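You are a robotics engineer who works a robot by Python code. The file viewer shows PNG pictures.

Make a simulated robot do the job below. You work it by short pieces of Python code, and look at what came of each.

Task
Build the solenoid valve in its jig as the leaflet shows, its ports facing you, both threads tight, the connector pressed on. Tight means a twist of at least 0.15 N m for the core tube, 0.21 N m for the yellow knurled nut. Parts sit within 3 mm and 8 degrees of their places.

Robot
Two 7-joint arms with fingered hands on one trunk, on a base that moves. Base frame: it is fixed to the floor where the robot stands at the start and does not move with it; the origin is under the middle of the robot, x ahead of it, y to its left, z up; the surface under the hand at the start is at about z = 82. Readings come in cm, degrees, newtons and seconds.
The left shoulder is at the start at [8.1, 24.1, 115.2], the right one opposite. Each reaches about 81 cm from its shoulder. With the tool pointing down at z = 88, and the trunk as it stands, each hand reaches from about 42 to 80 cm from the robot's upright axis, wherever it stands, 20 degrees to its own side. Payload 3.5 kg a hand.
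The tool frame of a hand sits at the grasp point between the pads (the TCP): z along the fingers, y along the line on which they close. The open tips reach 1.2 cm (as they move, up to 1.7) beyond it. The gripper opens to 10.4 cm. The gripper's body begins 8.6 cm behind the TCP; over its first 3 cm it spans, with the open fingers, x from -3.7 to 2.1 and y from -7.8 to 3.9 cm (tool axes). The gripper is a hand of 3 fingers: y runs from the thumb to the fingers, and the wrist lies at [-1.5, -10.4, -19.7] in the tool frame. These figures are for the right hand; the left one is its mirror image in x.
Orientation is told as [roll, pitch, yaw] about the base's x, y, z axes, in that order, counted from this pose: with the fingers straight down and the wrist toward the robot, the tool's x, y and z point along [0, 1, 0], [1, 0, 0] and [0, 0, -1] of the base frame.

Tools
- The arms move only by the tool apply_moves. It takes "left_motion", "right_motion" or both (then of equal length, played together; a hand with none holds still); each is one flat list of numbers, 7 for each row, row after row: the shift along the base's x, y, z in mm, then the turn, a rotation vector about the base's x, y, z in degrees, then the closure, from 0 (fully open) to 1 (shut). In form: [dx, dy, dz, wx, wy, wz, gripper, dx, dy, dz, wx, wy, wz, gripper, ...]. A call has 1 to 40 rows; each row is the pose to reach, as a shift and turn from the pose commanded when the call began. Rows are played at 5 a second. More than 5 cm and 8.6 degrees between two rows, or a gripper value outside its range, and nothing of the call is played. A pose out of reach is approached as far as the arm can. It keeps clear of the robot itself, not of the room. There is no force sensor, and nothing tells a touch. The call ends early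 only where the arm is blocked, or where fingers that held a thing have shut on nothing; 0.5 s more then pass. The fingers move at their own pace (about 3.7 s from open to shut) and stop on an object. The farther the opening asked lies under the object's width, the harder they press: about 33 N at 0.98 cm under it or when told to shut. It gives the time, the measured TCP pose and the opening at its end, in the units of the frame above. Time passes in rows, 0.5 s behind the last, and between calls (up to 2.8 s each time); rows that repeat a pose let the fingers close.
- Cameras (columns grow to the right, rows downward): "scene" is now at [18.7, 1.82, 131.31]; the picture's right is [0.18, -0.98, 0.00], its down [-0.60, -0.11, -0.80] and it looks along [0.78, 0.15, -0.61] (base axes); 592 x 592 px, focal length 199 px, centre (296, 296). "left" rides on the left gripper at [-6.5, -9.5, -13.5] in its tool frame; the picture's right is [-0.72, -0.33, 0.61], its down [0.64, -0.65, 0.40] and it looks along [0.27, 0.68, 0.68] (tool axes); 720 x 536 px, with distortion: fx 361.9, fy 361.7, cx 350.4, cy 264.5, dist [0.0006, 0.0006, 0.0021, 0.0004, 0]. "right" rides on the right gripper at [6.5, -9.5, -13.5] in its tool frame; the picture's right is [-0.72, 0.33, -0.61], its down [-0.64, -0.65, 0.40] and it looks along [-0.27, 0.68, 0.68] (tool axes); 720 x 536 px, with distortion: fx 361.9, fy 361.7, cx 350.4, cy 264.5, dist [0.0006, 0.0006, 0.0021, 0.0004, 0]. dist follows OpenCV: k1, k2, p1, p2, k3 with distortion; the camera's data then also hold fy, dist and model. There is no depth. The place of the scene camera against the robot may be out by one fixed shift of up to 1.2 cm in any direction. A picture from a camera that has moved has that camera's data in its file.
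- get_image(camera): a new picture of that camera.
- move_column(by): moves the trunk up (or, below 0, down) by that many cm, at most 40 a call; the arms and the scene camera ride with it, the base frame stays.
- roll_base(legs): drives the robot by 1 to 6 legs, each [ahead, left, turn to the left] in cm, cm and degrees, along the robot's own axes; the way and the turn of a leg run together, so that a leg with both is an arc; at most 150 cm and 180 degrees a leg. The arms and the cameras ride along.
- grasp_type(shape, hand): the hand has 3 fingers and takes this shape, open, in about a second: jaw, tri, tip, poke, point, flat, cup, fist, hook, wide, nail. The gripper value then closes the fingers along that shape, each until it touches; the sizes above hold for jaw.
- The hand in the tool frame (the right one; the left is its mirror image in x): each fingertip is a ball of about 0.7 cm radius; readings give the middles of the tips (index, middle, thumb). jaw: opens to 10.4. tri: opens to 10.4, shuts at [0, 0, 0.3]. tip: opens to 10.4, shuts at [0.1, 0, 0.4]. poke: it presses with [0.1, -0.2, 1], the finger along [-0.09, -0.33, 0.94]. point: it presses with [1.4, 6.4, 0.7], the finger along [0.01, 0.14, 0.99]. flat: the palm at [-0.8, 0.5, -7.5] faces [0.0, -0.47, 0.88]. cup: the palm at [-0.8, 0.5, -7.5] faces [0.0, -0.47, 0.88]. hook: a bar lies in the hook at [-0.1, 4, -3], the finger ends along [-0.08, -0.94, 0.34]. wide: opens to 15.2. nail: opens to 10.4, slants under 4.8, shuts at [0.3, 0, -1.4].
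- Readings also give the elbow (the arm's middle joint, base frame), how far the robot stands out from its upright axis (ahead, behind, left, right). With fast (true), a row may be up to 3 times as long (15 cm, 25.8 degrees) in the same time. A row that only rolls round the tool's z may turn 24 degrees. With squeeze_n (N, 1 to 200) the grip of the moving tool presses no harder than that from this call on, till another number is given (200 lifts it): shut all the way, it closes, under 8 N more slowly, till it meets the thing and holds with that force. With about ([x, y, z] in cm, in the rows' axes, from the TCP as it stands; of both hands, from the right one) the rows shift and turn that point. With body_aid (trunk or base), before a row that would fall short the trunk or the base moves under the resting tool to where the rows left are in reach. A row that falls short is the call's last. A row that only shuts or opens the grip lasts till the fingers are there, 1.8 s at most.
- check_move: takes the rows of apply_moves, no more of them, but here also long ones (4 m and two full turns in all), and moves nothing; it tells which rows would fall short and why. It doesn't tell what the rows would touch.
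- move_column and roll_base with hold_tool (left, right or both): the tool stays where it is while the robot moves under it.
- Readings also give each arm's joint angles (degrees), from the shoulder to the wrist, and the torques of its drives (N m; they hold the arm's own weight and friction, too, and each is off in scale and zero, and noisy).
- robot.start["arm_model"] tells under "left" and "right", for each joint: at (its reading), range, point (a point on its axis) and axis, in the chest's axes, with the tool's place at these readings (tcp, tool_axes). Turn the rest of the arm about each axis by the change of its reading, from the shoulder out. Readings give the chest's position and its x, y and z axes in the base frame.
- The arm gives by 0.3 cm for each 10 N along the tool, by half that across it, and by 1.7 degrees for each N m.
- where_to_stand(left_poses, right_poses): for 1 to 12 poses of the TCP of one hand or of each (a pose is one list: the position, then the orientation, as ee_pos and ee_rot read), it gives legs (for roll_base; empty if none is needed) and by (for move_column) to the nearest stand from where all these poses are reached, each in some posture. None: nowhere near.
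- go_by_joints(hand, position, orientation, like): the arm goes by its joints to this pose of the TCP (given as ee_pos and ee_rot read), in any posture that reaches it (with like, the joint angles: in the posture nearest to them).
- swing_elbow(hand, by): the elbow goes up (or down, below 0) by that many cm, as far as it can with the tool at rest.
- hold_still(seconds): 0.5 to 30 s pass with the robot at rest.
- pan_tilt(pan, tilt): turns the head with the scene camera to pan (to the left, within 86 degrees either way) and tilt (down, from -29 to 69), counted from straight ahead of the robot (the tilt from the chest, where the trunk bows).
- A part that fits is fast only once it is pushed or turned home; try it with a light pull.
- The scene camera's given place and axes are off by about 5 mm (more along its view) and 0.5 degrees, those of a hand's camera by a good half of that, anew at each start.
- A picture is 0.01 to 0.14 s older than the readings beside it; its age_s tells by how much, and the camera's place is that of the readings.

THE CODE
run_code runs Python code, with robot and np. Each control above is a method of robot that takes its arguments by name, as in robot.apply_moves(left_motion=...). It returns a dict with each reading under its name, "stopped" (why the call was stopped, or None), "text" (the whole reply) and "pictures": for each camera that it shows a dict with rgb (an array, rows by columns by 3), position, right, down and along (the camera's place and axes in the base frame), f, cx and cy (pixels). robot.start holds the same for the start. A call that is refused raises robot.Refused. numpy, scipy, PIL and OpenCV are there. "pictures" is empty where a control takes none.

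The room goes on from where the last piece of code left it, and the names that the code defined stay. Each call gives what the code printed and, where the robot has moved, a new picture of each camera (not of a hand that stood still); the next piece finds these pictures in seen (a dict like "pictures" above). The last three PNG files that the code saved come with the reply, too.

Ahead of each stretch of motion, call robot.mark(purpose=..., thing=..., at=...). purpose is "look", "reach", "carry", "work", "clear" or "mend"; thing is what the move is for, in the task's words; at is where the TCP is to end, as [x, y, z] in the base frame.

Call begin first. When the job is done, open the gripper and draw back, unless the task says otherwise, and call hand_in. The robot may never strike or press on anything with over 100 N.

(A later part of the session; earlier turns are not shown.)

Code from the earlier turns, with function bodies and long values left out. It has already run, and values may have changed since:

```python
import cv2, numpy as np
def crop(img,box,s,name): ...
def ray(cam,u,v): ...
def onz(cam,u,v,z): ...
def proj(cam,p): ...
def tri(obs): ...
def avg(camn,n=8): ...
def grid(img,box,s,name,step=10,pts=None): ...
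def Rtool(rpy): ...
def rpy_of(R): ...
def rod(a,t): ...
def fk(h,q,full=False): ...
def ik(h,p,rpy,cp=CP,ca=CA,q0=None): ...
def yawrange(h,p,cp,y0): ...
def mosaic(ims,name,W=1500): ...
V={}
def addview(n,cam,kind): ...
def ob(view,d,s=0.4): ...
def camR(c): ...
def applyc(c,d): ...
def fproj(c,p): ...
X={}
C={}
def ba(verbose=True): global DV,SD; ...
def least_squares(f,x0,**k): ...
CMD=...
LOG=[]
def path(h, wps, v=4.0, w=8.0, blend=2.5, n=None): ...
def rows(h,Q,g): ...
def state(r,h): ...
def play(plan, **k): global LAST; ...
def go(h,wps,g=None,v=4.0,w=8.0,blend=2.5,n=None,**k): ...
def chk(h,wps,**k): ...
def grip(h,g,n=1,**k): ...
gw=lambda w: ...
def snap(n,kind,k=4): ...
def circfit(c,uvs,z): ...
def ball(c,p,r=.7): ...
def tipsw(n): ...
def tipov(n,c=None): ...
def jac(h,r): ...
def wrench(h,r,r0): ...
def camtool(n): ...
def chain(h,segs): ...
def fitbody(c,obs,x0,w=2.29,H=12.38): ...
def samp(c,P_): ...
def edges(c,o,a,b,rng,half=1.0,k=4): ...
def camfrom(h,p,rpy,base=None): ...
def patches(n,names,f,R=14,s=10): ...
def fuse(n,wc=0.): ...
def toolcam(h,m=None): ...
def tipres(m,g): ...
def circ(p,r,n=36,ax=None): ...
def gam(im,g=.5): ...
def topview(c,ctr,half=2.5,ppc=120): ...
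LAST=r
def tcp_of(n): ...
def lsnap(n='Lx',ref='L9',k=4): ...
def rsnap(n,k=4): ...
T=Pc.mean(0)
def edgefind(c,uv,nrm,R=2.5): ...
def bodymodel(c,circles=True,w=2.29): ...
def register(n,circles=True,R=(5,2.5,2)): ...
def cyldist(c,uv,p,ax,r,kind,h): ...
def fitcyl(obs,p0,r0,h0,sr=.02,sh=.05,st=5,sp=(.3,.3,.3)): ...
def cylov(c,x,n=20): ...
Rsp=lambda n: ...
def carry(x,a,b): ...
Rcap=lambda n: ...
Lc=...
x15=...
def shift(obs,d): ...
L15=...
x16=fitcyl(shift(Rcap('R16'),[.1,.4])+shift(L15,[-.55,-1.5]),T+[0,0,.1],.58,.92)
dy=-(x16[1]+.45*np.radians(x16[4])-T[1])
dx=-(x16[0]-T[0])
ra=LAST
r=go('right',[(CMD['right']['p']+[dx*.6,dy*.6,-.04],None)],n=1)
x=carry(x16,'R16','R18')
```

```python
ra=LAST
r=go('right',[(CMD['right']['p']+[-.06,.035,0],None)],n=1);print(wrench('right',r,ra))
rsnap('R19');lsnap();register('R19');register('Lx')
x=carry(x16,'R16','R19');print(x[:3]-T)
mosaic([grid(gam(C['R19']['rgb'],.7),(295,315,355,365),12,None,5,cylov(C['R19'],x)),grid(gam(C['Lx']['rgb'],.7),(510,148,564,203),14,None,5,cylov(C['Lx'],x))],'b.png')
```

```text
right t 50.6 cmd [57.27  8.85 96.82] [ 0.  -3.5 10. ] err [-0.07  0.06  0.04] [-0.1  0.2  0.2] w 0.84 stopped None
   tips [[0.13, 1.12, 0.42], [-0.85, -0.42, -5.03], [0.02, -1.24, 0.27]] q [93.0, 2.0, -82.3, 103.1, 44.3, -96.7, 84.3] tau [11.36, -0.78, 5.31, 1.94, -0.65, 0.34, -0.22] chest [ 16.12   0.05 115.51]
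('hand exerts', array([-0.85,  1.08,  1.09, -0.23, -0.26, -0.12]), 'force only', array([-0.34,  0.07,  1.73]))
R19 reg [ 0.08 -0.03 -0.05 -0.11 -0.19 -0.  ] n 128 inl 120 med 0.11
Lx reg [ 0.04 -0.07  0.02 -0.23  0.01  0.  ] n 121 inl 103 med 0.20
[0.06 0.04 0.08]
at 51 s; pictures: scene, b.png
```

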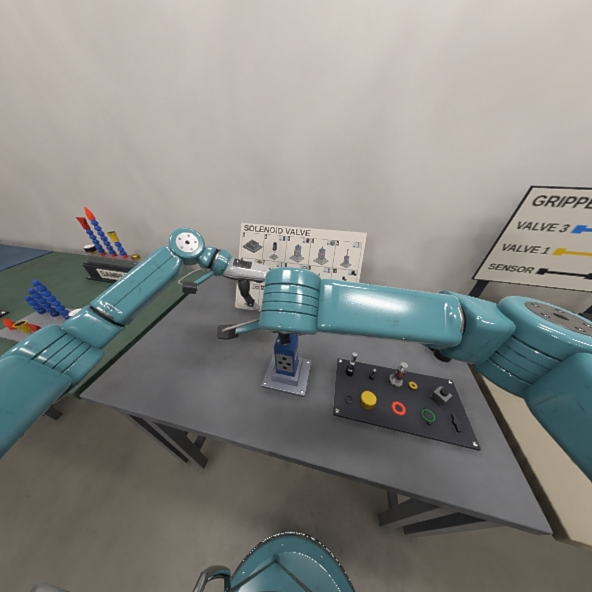

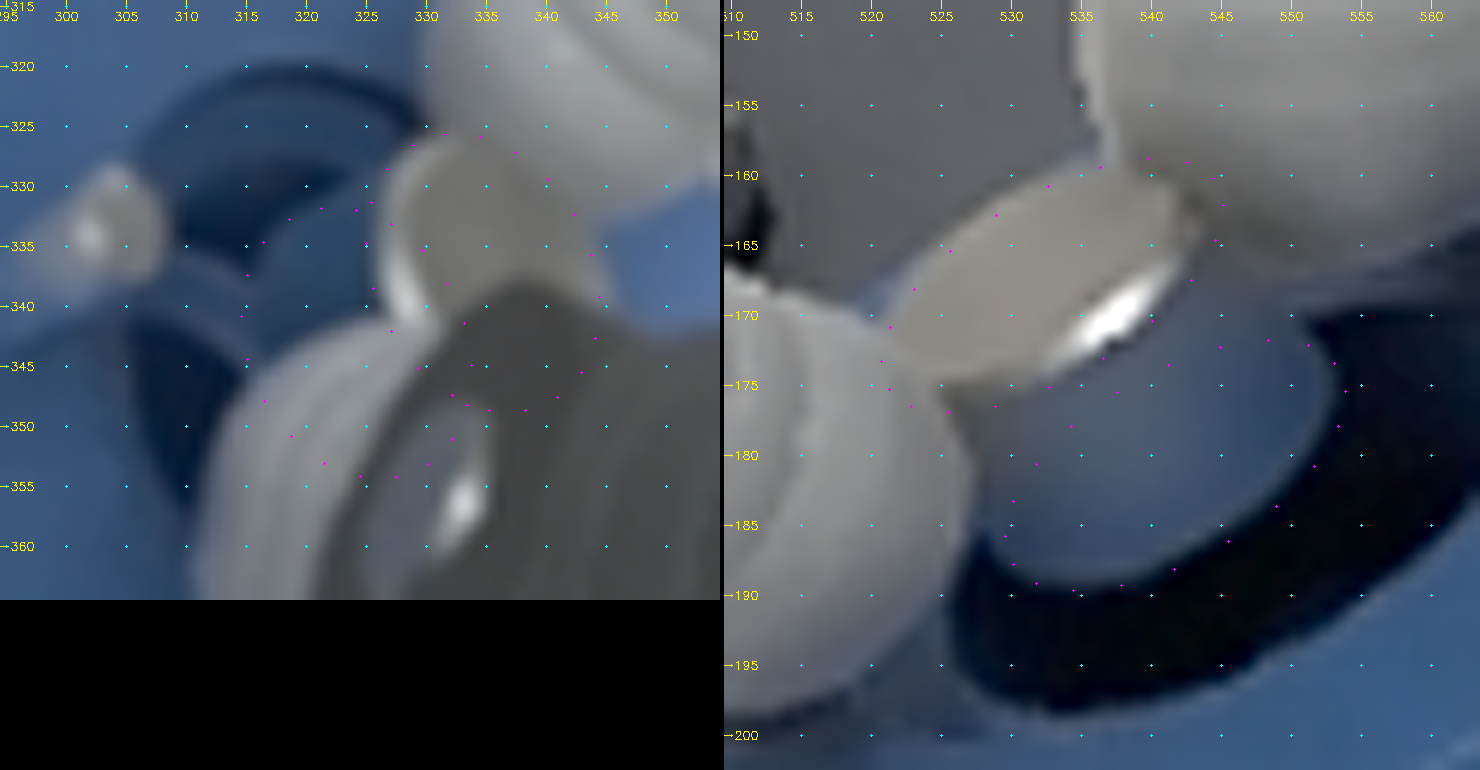

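```python
ra=LAST;p0=CMD['right']['p']
Q,_=chain('right',[([(p0+[-.07,-.02,0],None)],dict(n=1)),([(p0+[-.07,-.02,-.08],None)],dict(n=1))])
r=play({'right':(Q,None)});print(wrench('right',r,ra))
rsnap('R20');lsnap();register('R20');register('Lx')
x=carry(x16,'R16','R20');print(x[:3]-T)
mosaic([grid(gam(C['R20']['rgb'],.7),(295,315,355,365),12,None,5,cylov(C['R20'],x)),grid(gam(C['Lx']['rgb'],.7),(510,148,564,203),14,None,5,cylov(C['Lx'],x))],'b.png')
```

```text
right t 51.3 cmd [57.2   8.83 96.74] [ 0.  -3.5 10. ] err [0.1  0.1  0.15] [0.  0.2 0.2] w 0.83 stopped None
   tips [[0.13, 1.12, 0.42], [-0.89, -0.39, -4.87], [0.02, -1.24, 0.27]] q [93.0, 2.1, -82.3, 103.3, 44.2, -96.7, 84.4] tau [10.29, -0.16, 4.91, 1.55, -0.49, 0.25, -0.25] chest [ 16.1    0.05 115.52]
('hand exerts', array([ 1.06, -0.87, -2.15,  0.16,  0.13,  0.11]), 'force only', array([ 0.78, -0.12, -2.46]))
R20 reg [-0.01  0.09 -0.05 -0.02 -0.04  0.01] n 123 inl 114 med 0.12
Lx reg [ 0.04 -0.09  0.01 -0.23  0.    0.01] n 119 inl 99 med 0.20
[-0.04  0.05  0.07]
at 51 s; pictures: scene, b.png
```

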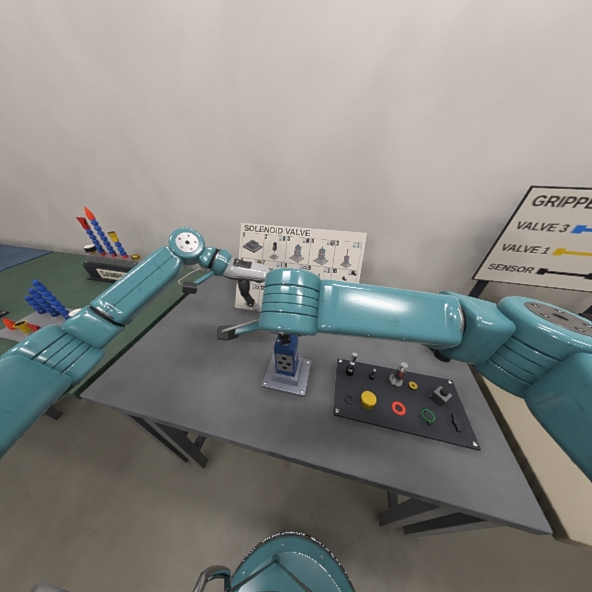

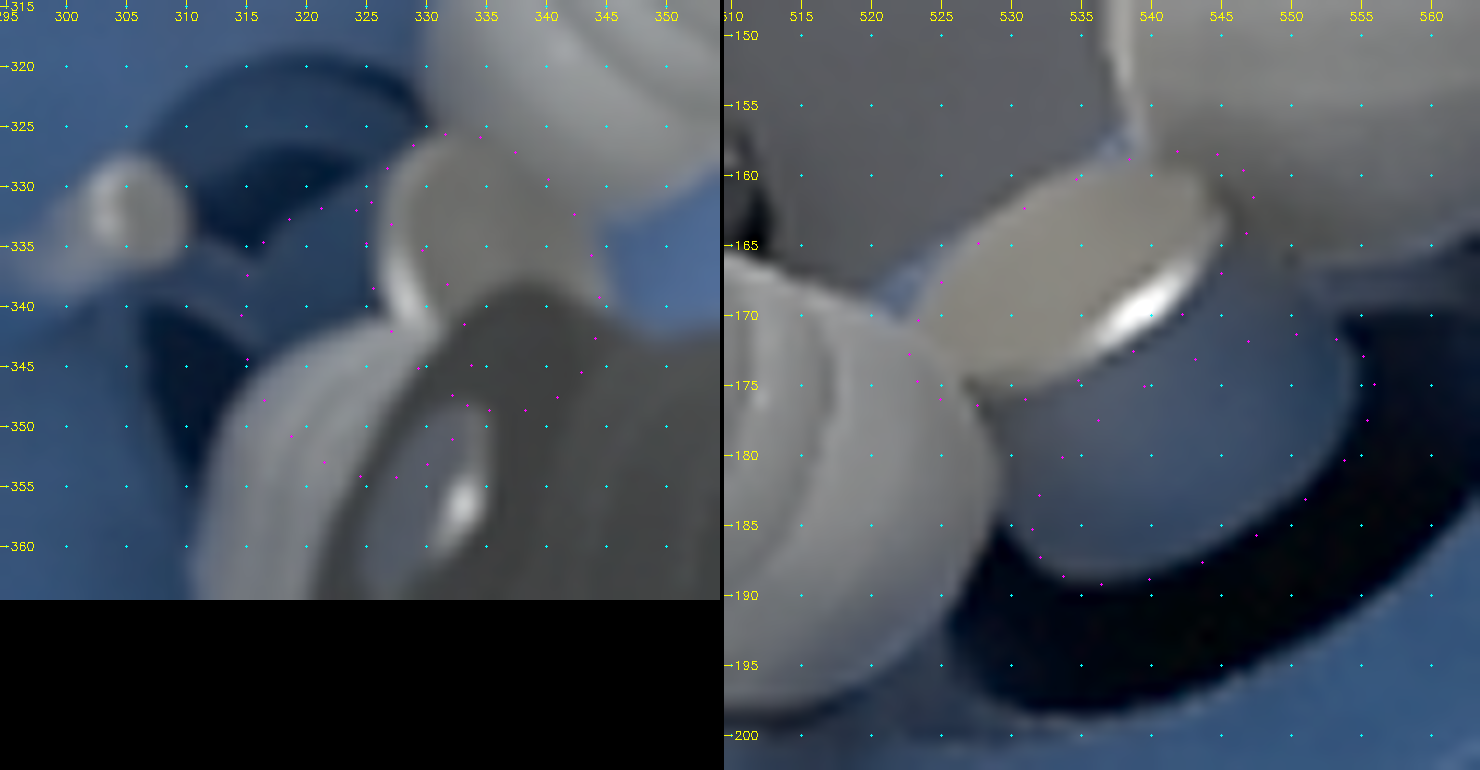

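```python
x20=fitcyl(shift(Rcap('R20'),[.6,.5])+shift(L15,[.1,.1]),T+[0,0,.1],.58,.92)
assert np.linalg.norm(x20[:2]-T[:2])<.05
robot.mark(purpose='clear',thing='spring cap',at=list(CMD['right']['p']))
r=grip('right',gw(2.0))
rsnap('R21');lsnap();register('R21');register('Lx')
mosaic([grid(gam(C['R21']['rgb']),(285,305,365,375),9,None,5),grid(gam(C['Lx']['rgb']),(503,140,582,215),9,None,5)],'b.png')
```

```text
bottom [57.09  8.87 95.58] -T [-0.013, 0.037, 0.096] lean [-0.68  1.12] r,h [0.583, 0.907] sd [0.01 0.01 0.01 0.89 0.83 0.01 0.02] res [ 0.07  0.1  -0.26  0.33  0.11  0.1  -0.18 -0.43 -0.11 -0.2  -0.05  0.37
  0.19 -0.14 -0.29 -0.01  0.03  0.18 -0.27  0.16  0.51 -0.04 -0.26  0.56
  0.31 -0.34]
right t 52.4 cmd [57.2   8.83 96.74] [ 0.  -3.5 10. ] err [0.14 0.11 0.16] [0.  0.2 0.2] w 1.75 stopped None
   tips [[-0.04, 1.61, 0.45], [-0.89, -0.39, -4.87], [0.01, -1.84, 0.31]] q [93.0, 2.0, -82.3, 103.2, 44.2, -96.7, 84.3] tau [10.39, -0.04, 5.0, 2.03, -0.1, 0.11, -0.34] chest [ 16.11   0.05 115.52]
R21 reg [-0.01  0.09 -0.07 -0.01 -0.01  0.02] n 135 inl 119 med 0.11
Lx reg [ 0.04 -0.08  0.02 -0.22  0.01  0.05] n 126 inl 117 med 0.10
at 52 s; pictures: scene, right, b.png
```

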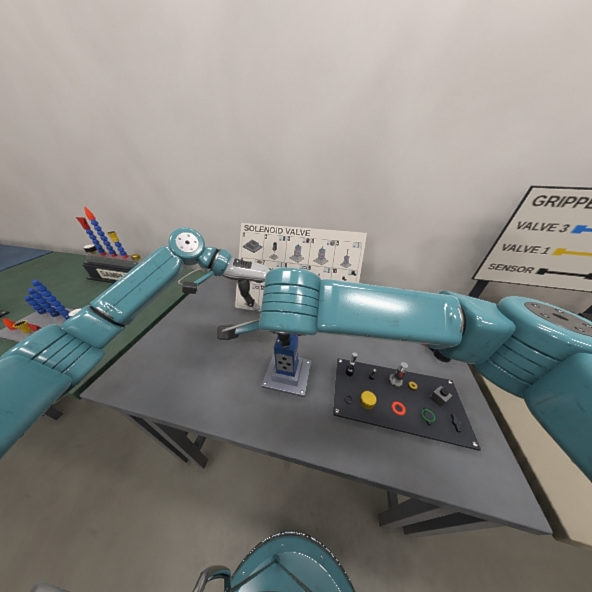

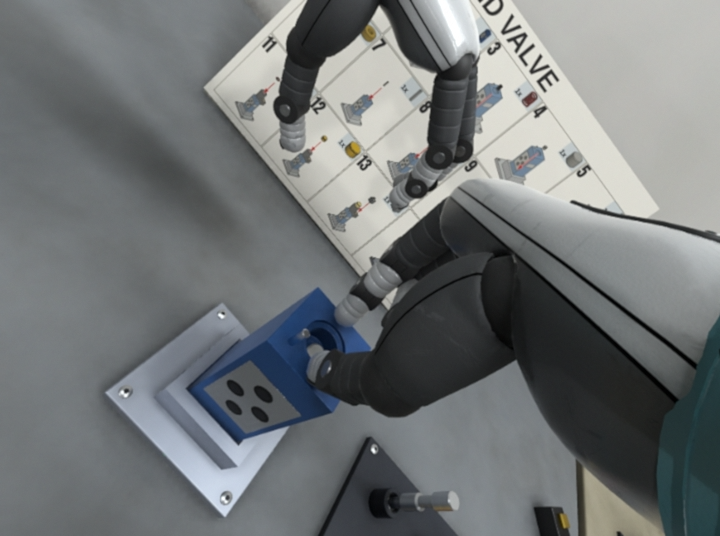

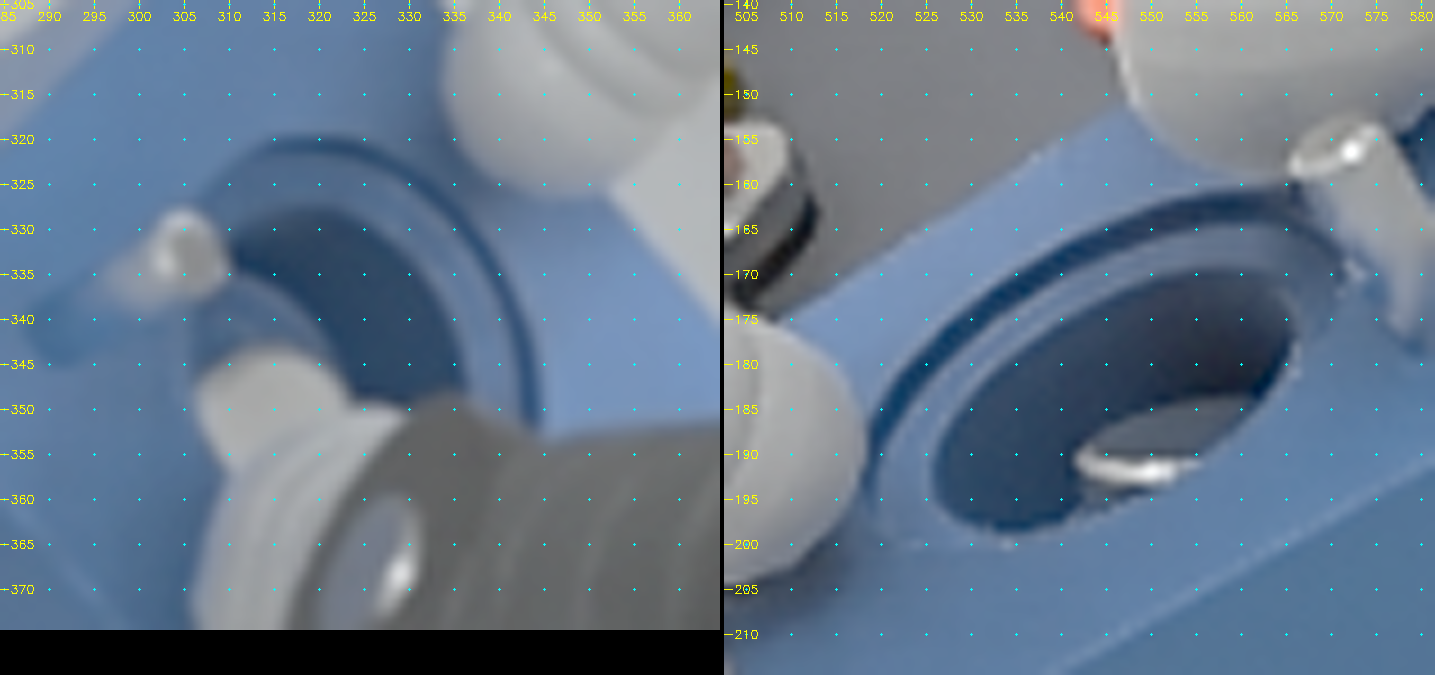

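```python
rsnap('R21',8);lsnap(k=8);register('R21');register('Lx')
mosaic([grid(gam(C['R21']['rgb'],.6),(298,330,332,364),20,None,5),grid(gam(C['Lx']['rgb'],.6),(534,174,570,204),20,None,5)],'a.png')
x21=fitcyl([('R21','t',[(306.3,348.5),(309,344.6),(314,342.8),(319,344),(322.5,347.3)]),('Lx','t',[(541.3,190.7),(544,188),(549,185.7),(555,183.7),(560,183.4),(544.5,193),(550,193.2),(554.5,192)])],T+[0,0,-1.5],.58,.91,sr=.005,sh=.005,st=30,sp=(.2,.2,.2))
mosaic([grid(gam(C['R21']['rgb'],.6),(298,330,332,364),20,None,5,cylov(C['R21'],x21)),grid(gam(C['Lx']['rgb'],.6),(534,174,570,204),20,None,5,cylov(C['Lx'],x21))],'b.png')
ax=np.array([np.radians(x21[3]),np.radians(x21[4]),1]);ax/=np.linalg.norm(ax);print(np.degrees(np.arccos(ax[2])),np.degrees(np.arctan2(ax[1],ax[0])),x21[:3]+ax*x21[6]-T)
```

```text
R21 reg [-0.01  0.09 -0.07 -0.01 -0.01  0.02] n 135 inl 117 med 0.10
Lx reg [ 0.04 -0.09  0.02 -0.25  0.01  0.04] n 126 inl 116 med 0.11
bottom [57.16  8.86 93.82] -T [0.056, 0.029, -1.666] lean [-19.95 -12.13] r,h [0.58, 0.91] sd [0.03 0.02 0.01 2.02 1.23 0.   0.  ] res [-0.03  0.37 -0.07 -0.35 -0.16  0.36  0.05 -0.08  0.2  -0.22  0.05  0.16
 -0.33]
22.16600260811744 -148.70495503330102 [-0.24 -0.15 -0.82]
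at 52 s; pictures: a.png, b.png
```

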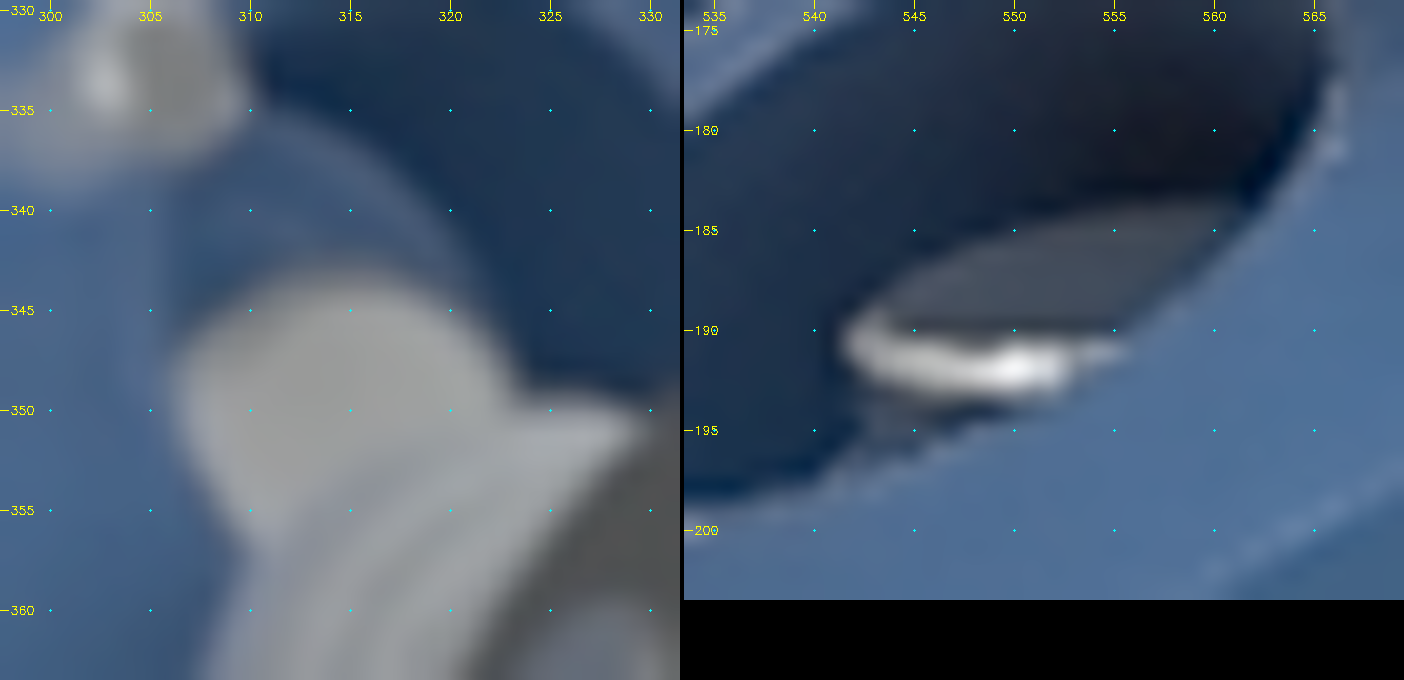

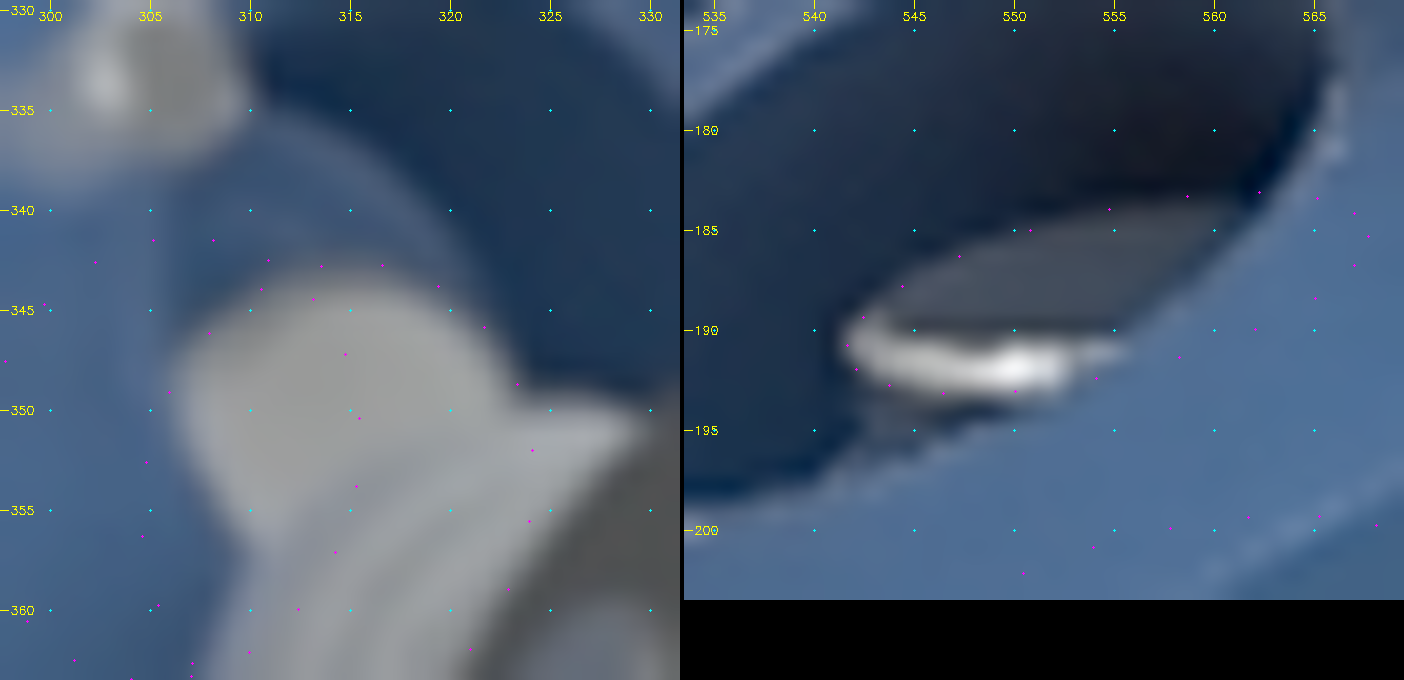

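```python
u31=np.array([np.cos(np.radians(31)),np.sin(np.radians(31)),0])
Rt=Rtool([0,0,10]);p=T+[0,0,3.2]-Rt@[1.4,6.3,0]-.18*u31
robot.mark(purpose='mend',thing='spring cap',at=list(p-[0,0,3]))
p0=CMD['right']['p']
r=go('right',[(p0+[0,-.3,2],None),(p,10)],v=3,blend=1.5)
r=robot.grasp_type(shape='point',hand='right');LAST=r;CMD['right']['g']=0;state(r,'right')
rsnap('R22');lsnap();register('R22');register('Lx')
p_,R_=tcp_of('R22');tip=p_+R_@V['R22']['tips'][0];print(tip-T)
mosaic([grid(gam(C['R22']['rgb'],.7),(270,200,380,320),7,None,10,ball(C['R22'],tip)),grid(gam(C['Lx']['rgb'],.7),(460,70,590,215),5.5,None,10,ball(C['Lx'],tip))],'b.png')
```

```text
right t 53.5 cmd [50.99  6.27 98.68] [ 0.  0. 10.] err [ 0.08 -0.11  0.19] [ 0.2 -0.3 -0.3] w 1.74 stopped None
   tips [[0.0, 1.74, 0.37], [-0.87, -0.47, -4.72], [0.01, -1.84, 0.31]] q [103.4, 5.5, -86.5, 116.5, 58.0, -98.2, 98.2] tau [9.82, 1.0, 4.98, 0.95, -0.58, 0.1, -0.25] chest [ 16.01   0.05 115.79]
right t 55.1 cmd [50.99  6.27 98.68] [ 0.  0. 10.] err [ 0.04 -0.11  0.17] [ 0.1 -0.2 -0.3] w 0.0 stopped None
   tips [[1.39, 6.69, -0.14], [-1.04, -0.82, -5.19], [1.81, 3.4, -2.69]] q [103.3, 5.5, -86.5, 116.4, 58.1, -98.2, 98.0] tau [10.58, 1.2, 5.39, 1.01, -0.64, 0.06, -0.21] chest [ 15.98   0.05 115.79]
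R22 reg [-0.06  0.01 -0.14 -0.03 -0.01 -0.02] n 120 inl 111 med 0.12
Lx reg [ 0.06 -0.06  0.05 -0.18  0.    0.02] n 152 inl 150 med 0.11
[ 0.19 -0.14  3.52]
at 55 s; pictures: scene, right, b.png
```

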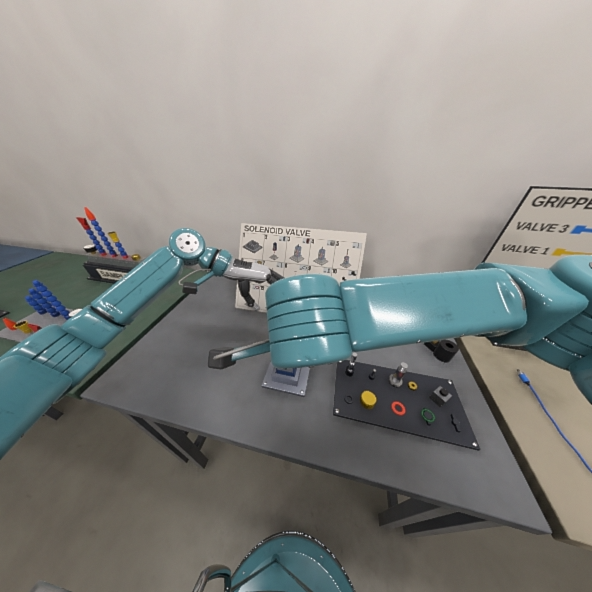

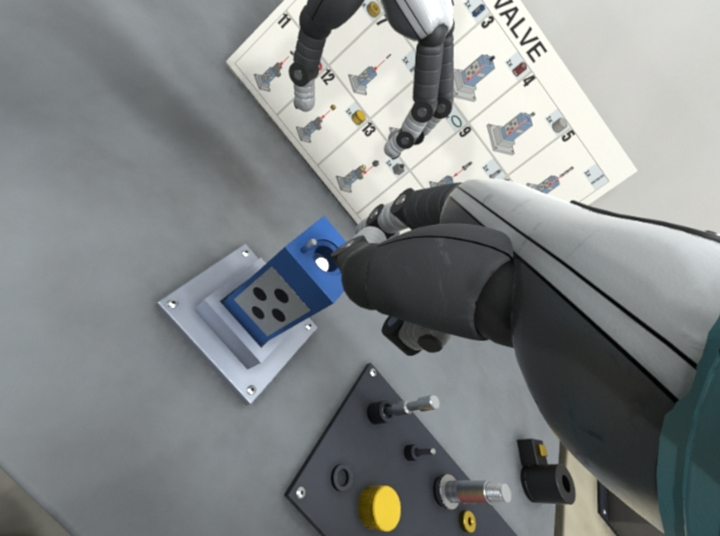

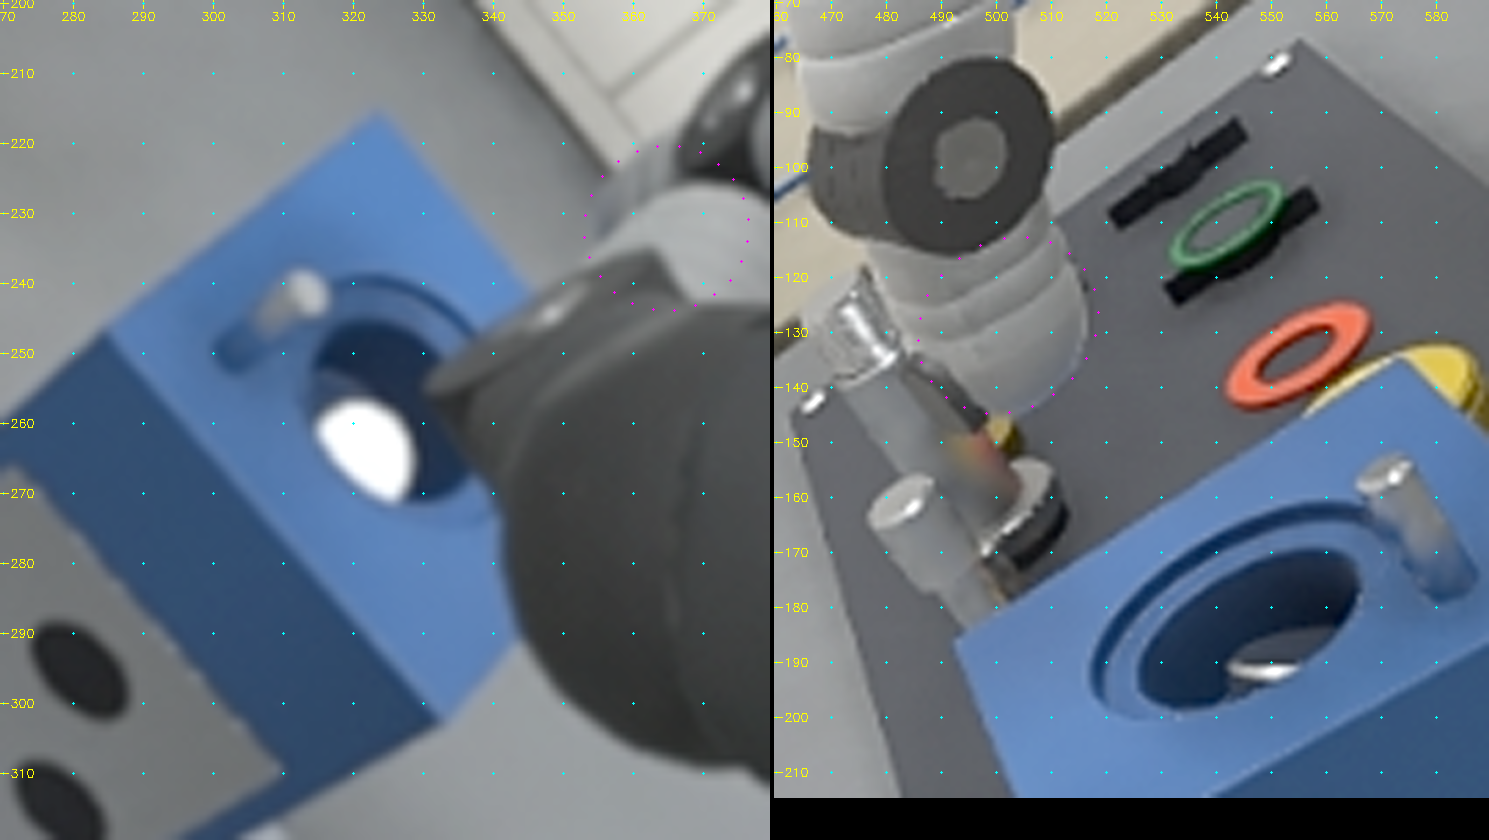

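```python
ra=LAST
d=T-.2*u31+[0,0,.12]-(tip+[.03,0,0]);p0=CMD['right']['p']
Q,_=chain('right',[([(p0+d+[0,0,1.2],None),(p0+d,None)],dict(n=7,blend=.6))])
r=play({'right':(Q,None)});print(wrench('right',r,ra))
def look_tip(n):
    global tip
    rsnap(n);lsnap();register(n);register('Lx')
    p_,R_=tcp_of(n);tip=p_+R_@V[n]['tips'][0];print('tip-T',tip-T)
    mosaic([grid(gam(C[n]['rgb'],.6),(300,180,410,300),6,None,10,ball(C[n],tip)),grid(gam(C['Lx']['rgb'],.6),(500,130,590,215),9,None,10,ball(C['Lx'],tip))],'b.png')
look_tip('R23')
```

```text
right t 57.0 cmd [50.6   6.31 95.28] [ 0.  0. 10.] err [-0.11 -0.09  0.29] [ 0.2 -0.3 -0.3] w 0.0 stopped None
   tips [[1.39, 6.48, -0.13], [-0.98, -0.7, -5.79], [1.75, 3.08, -2.74]] q [99.8, 5.0, -90.5, 117.6, 53.2, -97.2, 100.6] tau [9.16, 0.13, 4.66, 1.69, -0.27, 0.19, -0.29] chest [ 15.98   0.05 115.8 ]
('hand exerts', array([-2.54,  1.28, -3.12, -0.19, -0.42, -0.11]), 'force only', array([-1.56,  0.34, -2.1 ]))
R23 reg [-0.13 -0.11  0.04 -0.34 -0.   -0.02] n 103 inl 95 med 0.13
Lx reg [ 0.06 -0.03  0.06 -0.14  0.01  0.01] n 131 inl 127 med 0.10
tip-T [-0.51 -0.09  0.07]
at 57 s; pictures: scene, right, b.png
```

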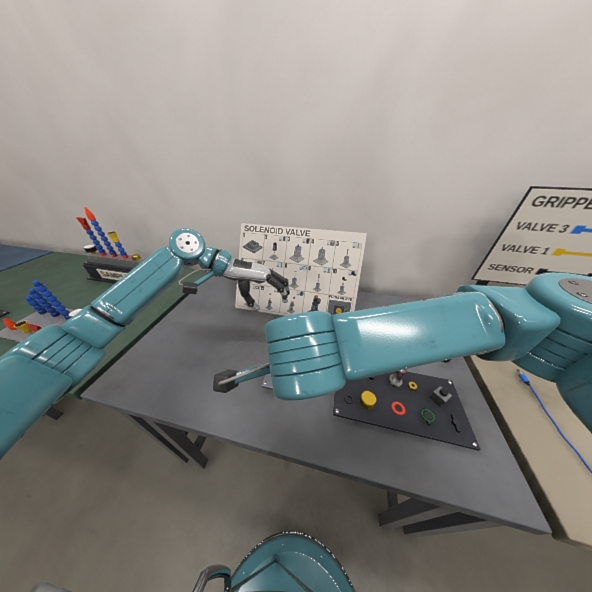

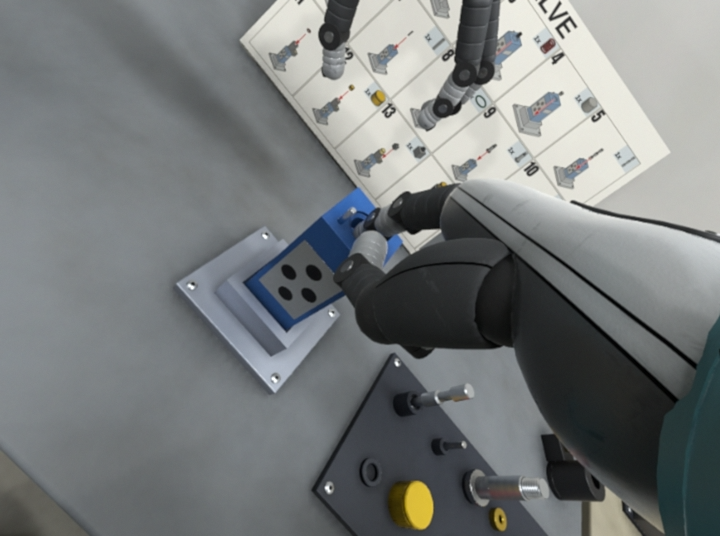

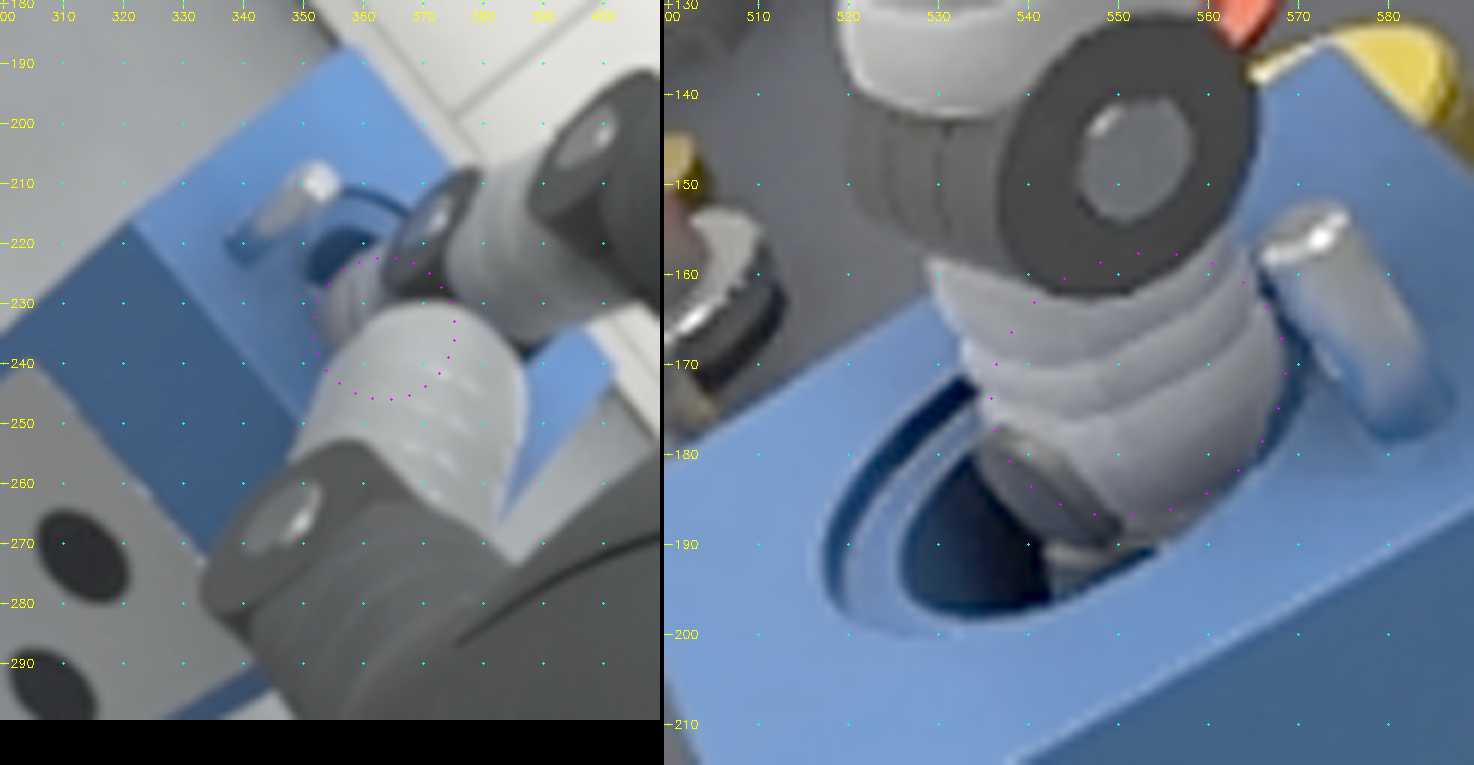

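```python
r=go('right',[(CMD['right']['p']+[.56,.24,0],None)],n=5);print(wrench('right',r,ra))
look_tip('R24')
```

```text
right t 58.4 cmd [51.16  6.55 95.28] [ 0.  0. 10.] err [-0.15  0.02  0.03] [ 0.1 -0.1 -0.4] w 9.61 stopped None
   tips [[1.34, 6.1, -0.03], [-0.98, -0.7, -5.79], [1.75, 3.08, -2.74]] q [99.7, 4.8, -90.5, 115.9, 53.1, -96.3, 99.3] tau [10.83, 0.71, 5.37, 1.84, -0.63, 0.1, -0.23] chest [ 15.98   0.05 115.79]
('hand exerts', array([-2.61, -1.15,  0.39,  0.22, -0.47,  0.07]), 'force only', array([-1.49, -0.23,  1.63]))
R24 reg [-0.03 -0.56  0.3  -1.41 -0.   -0.53] n 93 inl 71 med 0.21
Lx reg [ 0.06 -0.04  0.05 -0.13  0.01  0.01] n 129 inl 120 med 0.12
tip-T [ 0.    0.06 -0.39]
at 58 s; pictures: scene, right, b.png
```

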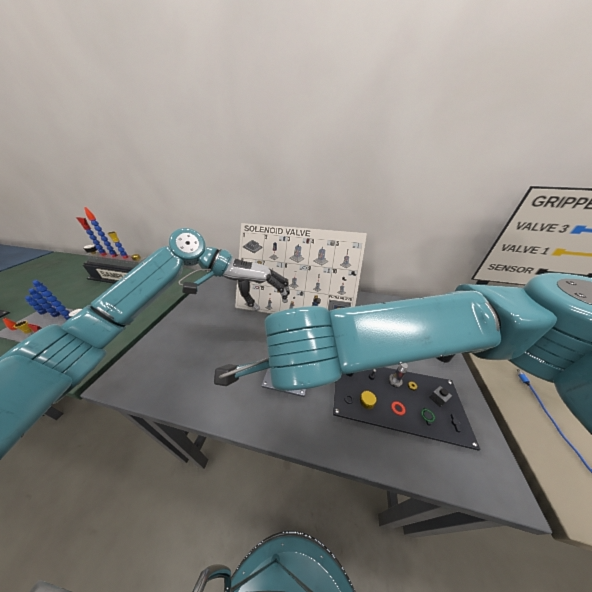

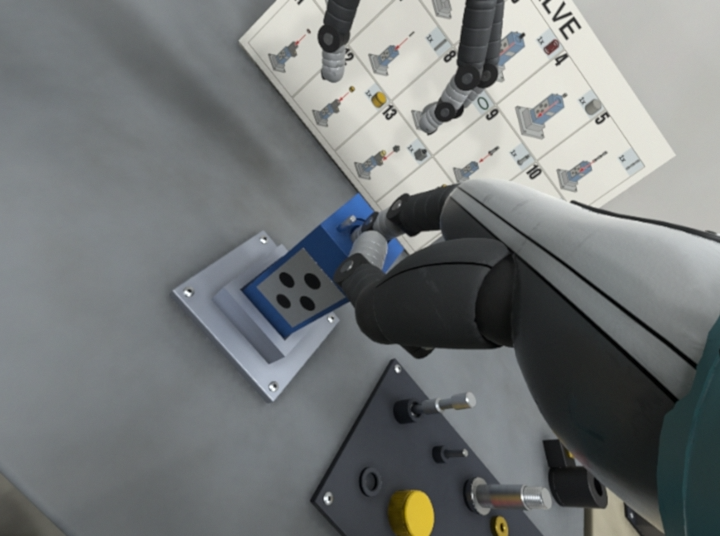

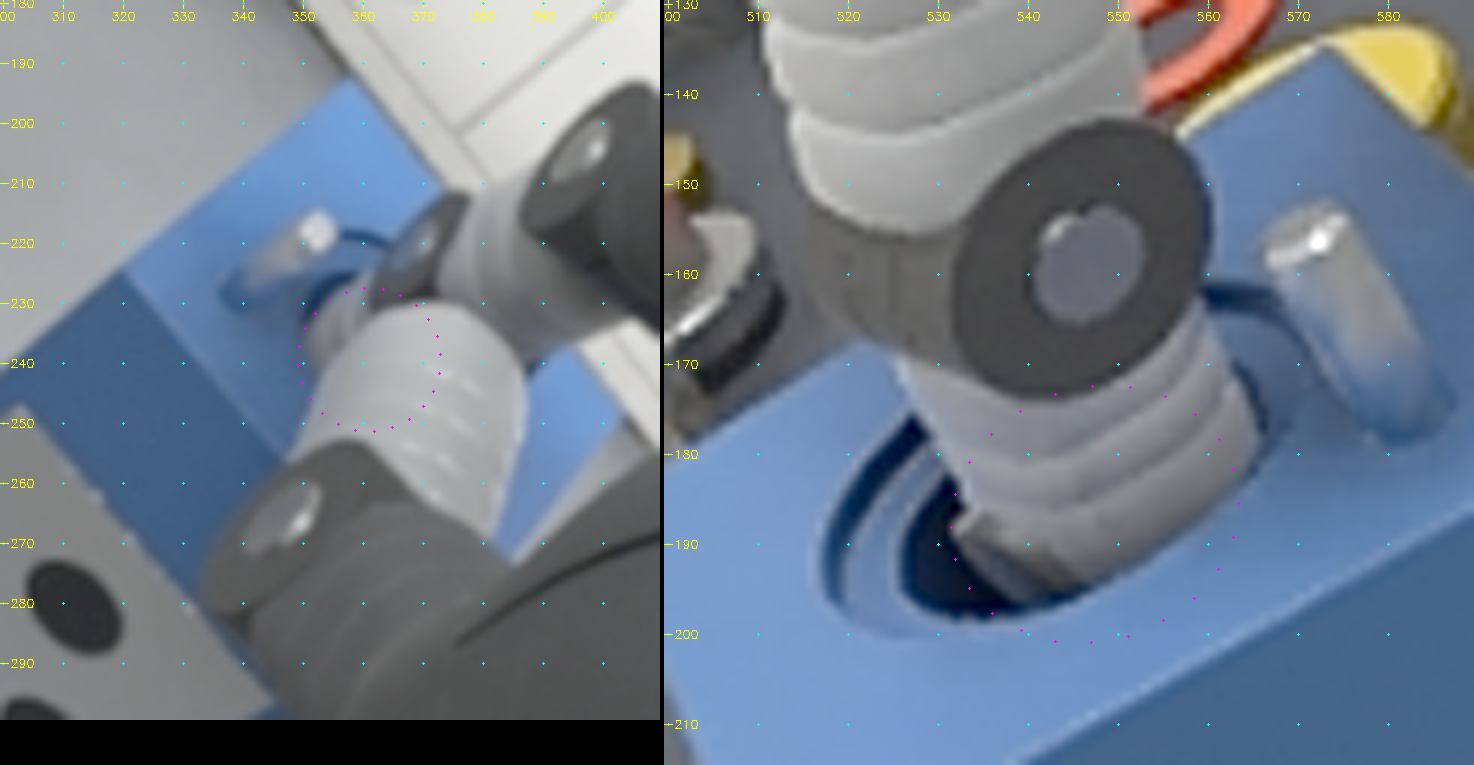

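```python
p0=CMD['right']['p']
robot.mark(purpose='clear',thing='spring cap',at=list(p0+[0,0,3.6]))
r=go('right',[(p0+[-.1,0,3.6],None)],n=4)
rsnap('R25');lsnap();register('R25');register('Lx')
mosaic([grid(gam(C['R25']['rgb'],.5),(285,225,365,300),9,None,10),grid(gam(C['Lx']['rgb'],.5),(503,140,582,215),9,None,10)],'b.png')
```

```text
right t 59.6 cmd [51.06  6.55 98.88] [ 0.  0. 10.] err [-0.01 -0.06  0.04] [ 0.1 -0.2 -0.4] w 9.61 stopped None
   tips [[1.31, 6.21, 0.01], [-0.98, -0.7, -5.79], [1.75, 3.08, -2.74]] q [102.6, 4.8, -85.8, 115.7, 57.6, -99.0, 97.5] tau [10.76, 0.35, 5.57, 1.1, -0.59, 0.07, -0.28] chest [ 15.98   0.05 115.79]
R25 reg [-0.04 -0.02 -0.02 -0.01  0.   -0.25] n 121 inl 110 med 0.19
Lx reg [ 0.06 -0.05  0.06 -0.17  0.    0.02] n 152 inl 150 med 0.10
at 60 s; pictures: scene, right, b.png
```

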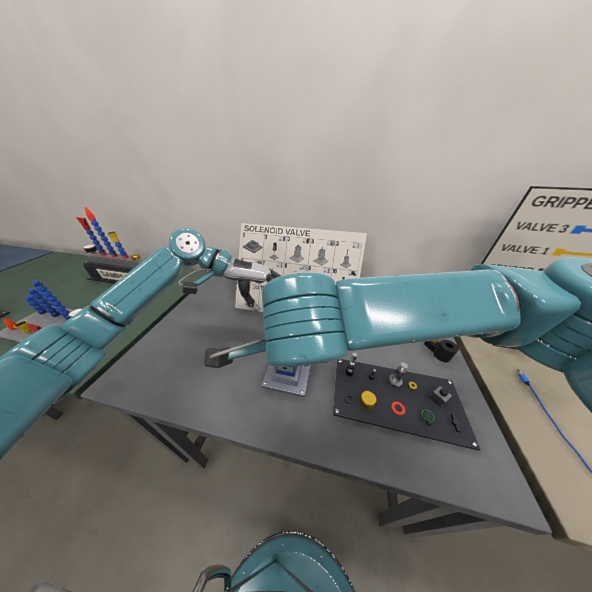

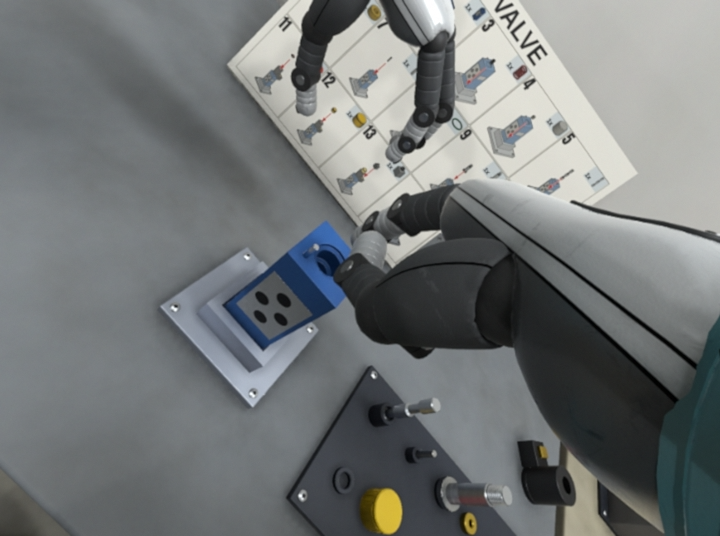

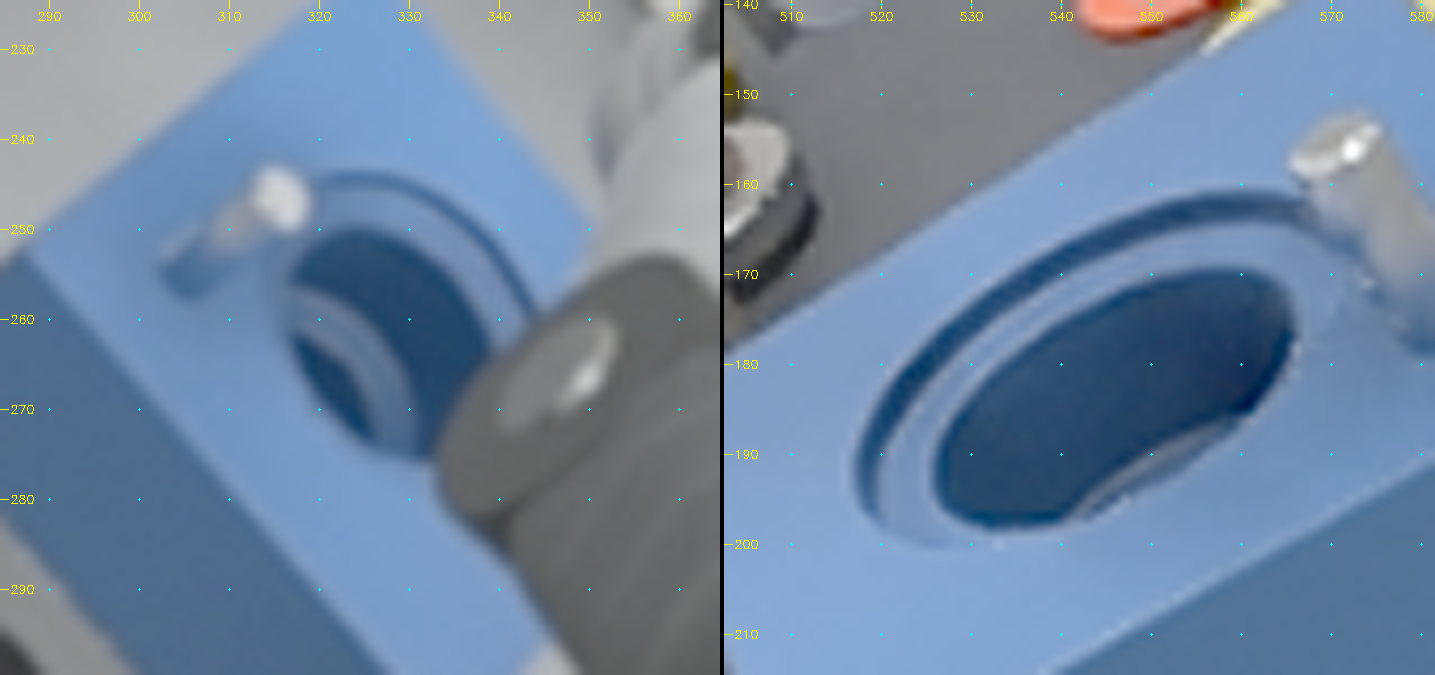

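```python
sp=X['spool'];Rt=Rtool([0,0,10]);p=sp+[0,0,-.7]-Rt@[0.08,-.08,.35]-[0,0,.08]
robot.mark(purpose='reach',thing='spool',at=list(p))
r=robot.grasp_type(shape='tip',hand='right');LAST=r;CMD['right']['g']=0
r=go('right',[([p[0]-1,p[1]+2,98.3],10),(p+[0,0,4],10),(p+[0,0,1.6],10)],g=gw(2.4),n=14,squeeze_n=5)
rsnap('R26');lsnap();c=C['R26']
mosaic([grid(gam(c['rgb'],.7),(280,280,390,400),7,None,pts=np.vstack([tipov('R26'),fproj(c,circ(sp-[0,0,.06],.58,16))])),grid(C['Lx']['rgb'],(450,120,520,200),9,None,10,fproj(C['Lx'],circ(sp-[0,0,.06],.58,16)))],'a.png')
```

```text
right t 63.7 cmd [59.89 -7.16 91.95] [ 0.  0. 10.] err [-0.17 -0.02 -0.06] [ 0.  -0.1 -0.2] w 2.15 stopped None
   tips [[0.01, 1.89, 0.34], [-0.91, -0.35, -4.72], [0.04, -1.93, 0.25]] q [94.7, 32.8, -91.5, 118.6, 47.7, -80.2, 79.9] tau [10.72, 1.01, 5.14, 1.76, -0.59, 0.36, -0.15] chest [ 16.05  -0.09 115.58]
at 64 s; pictures: scene, right, a.png
```

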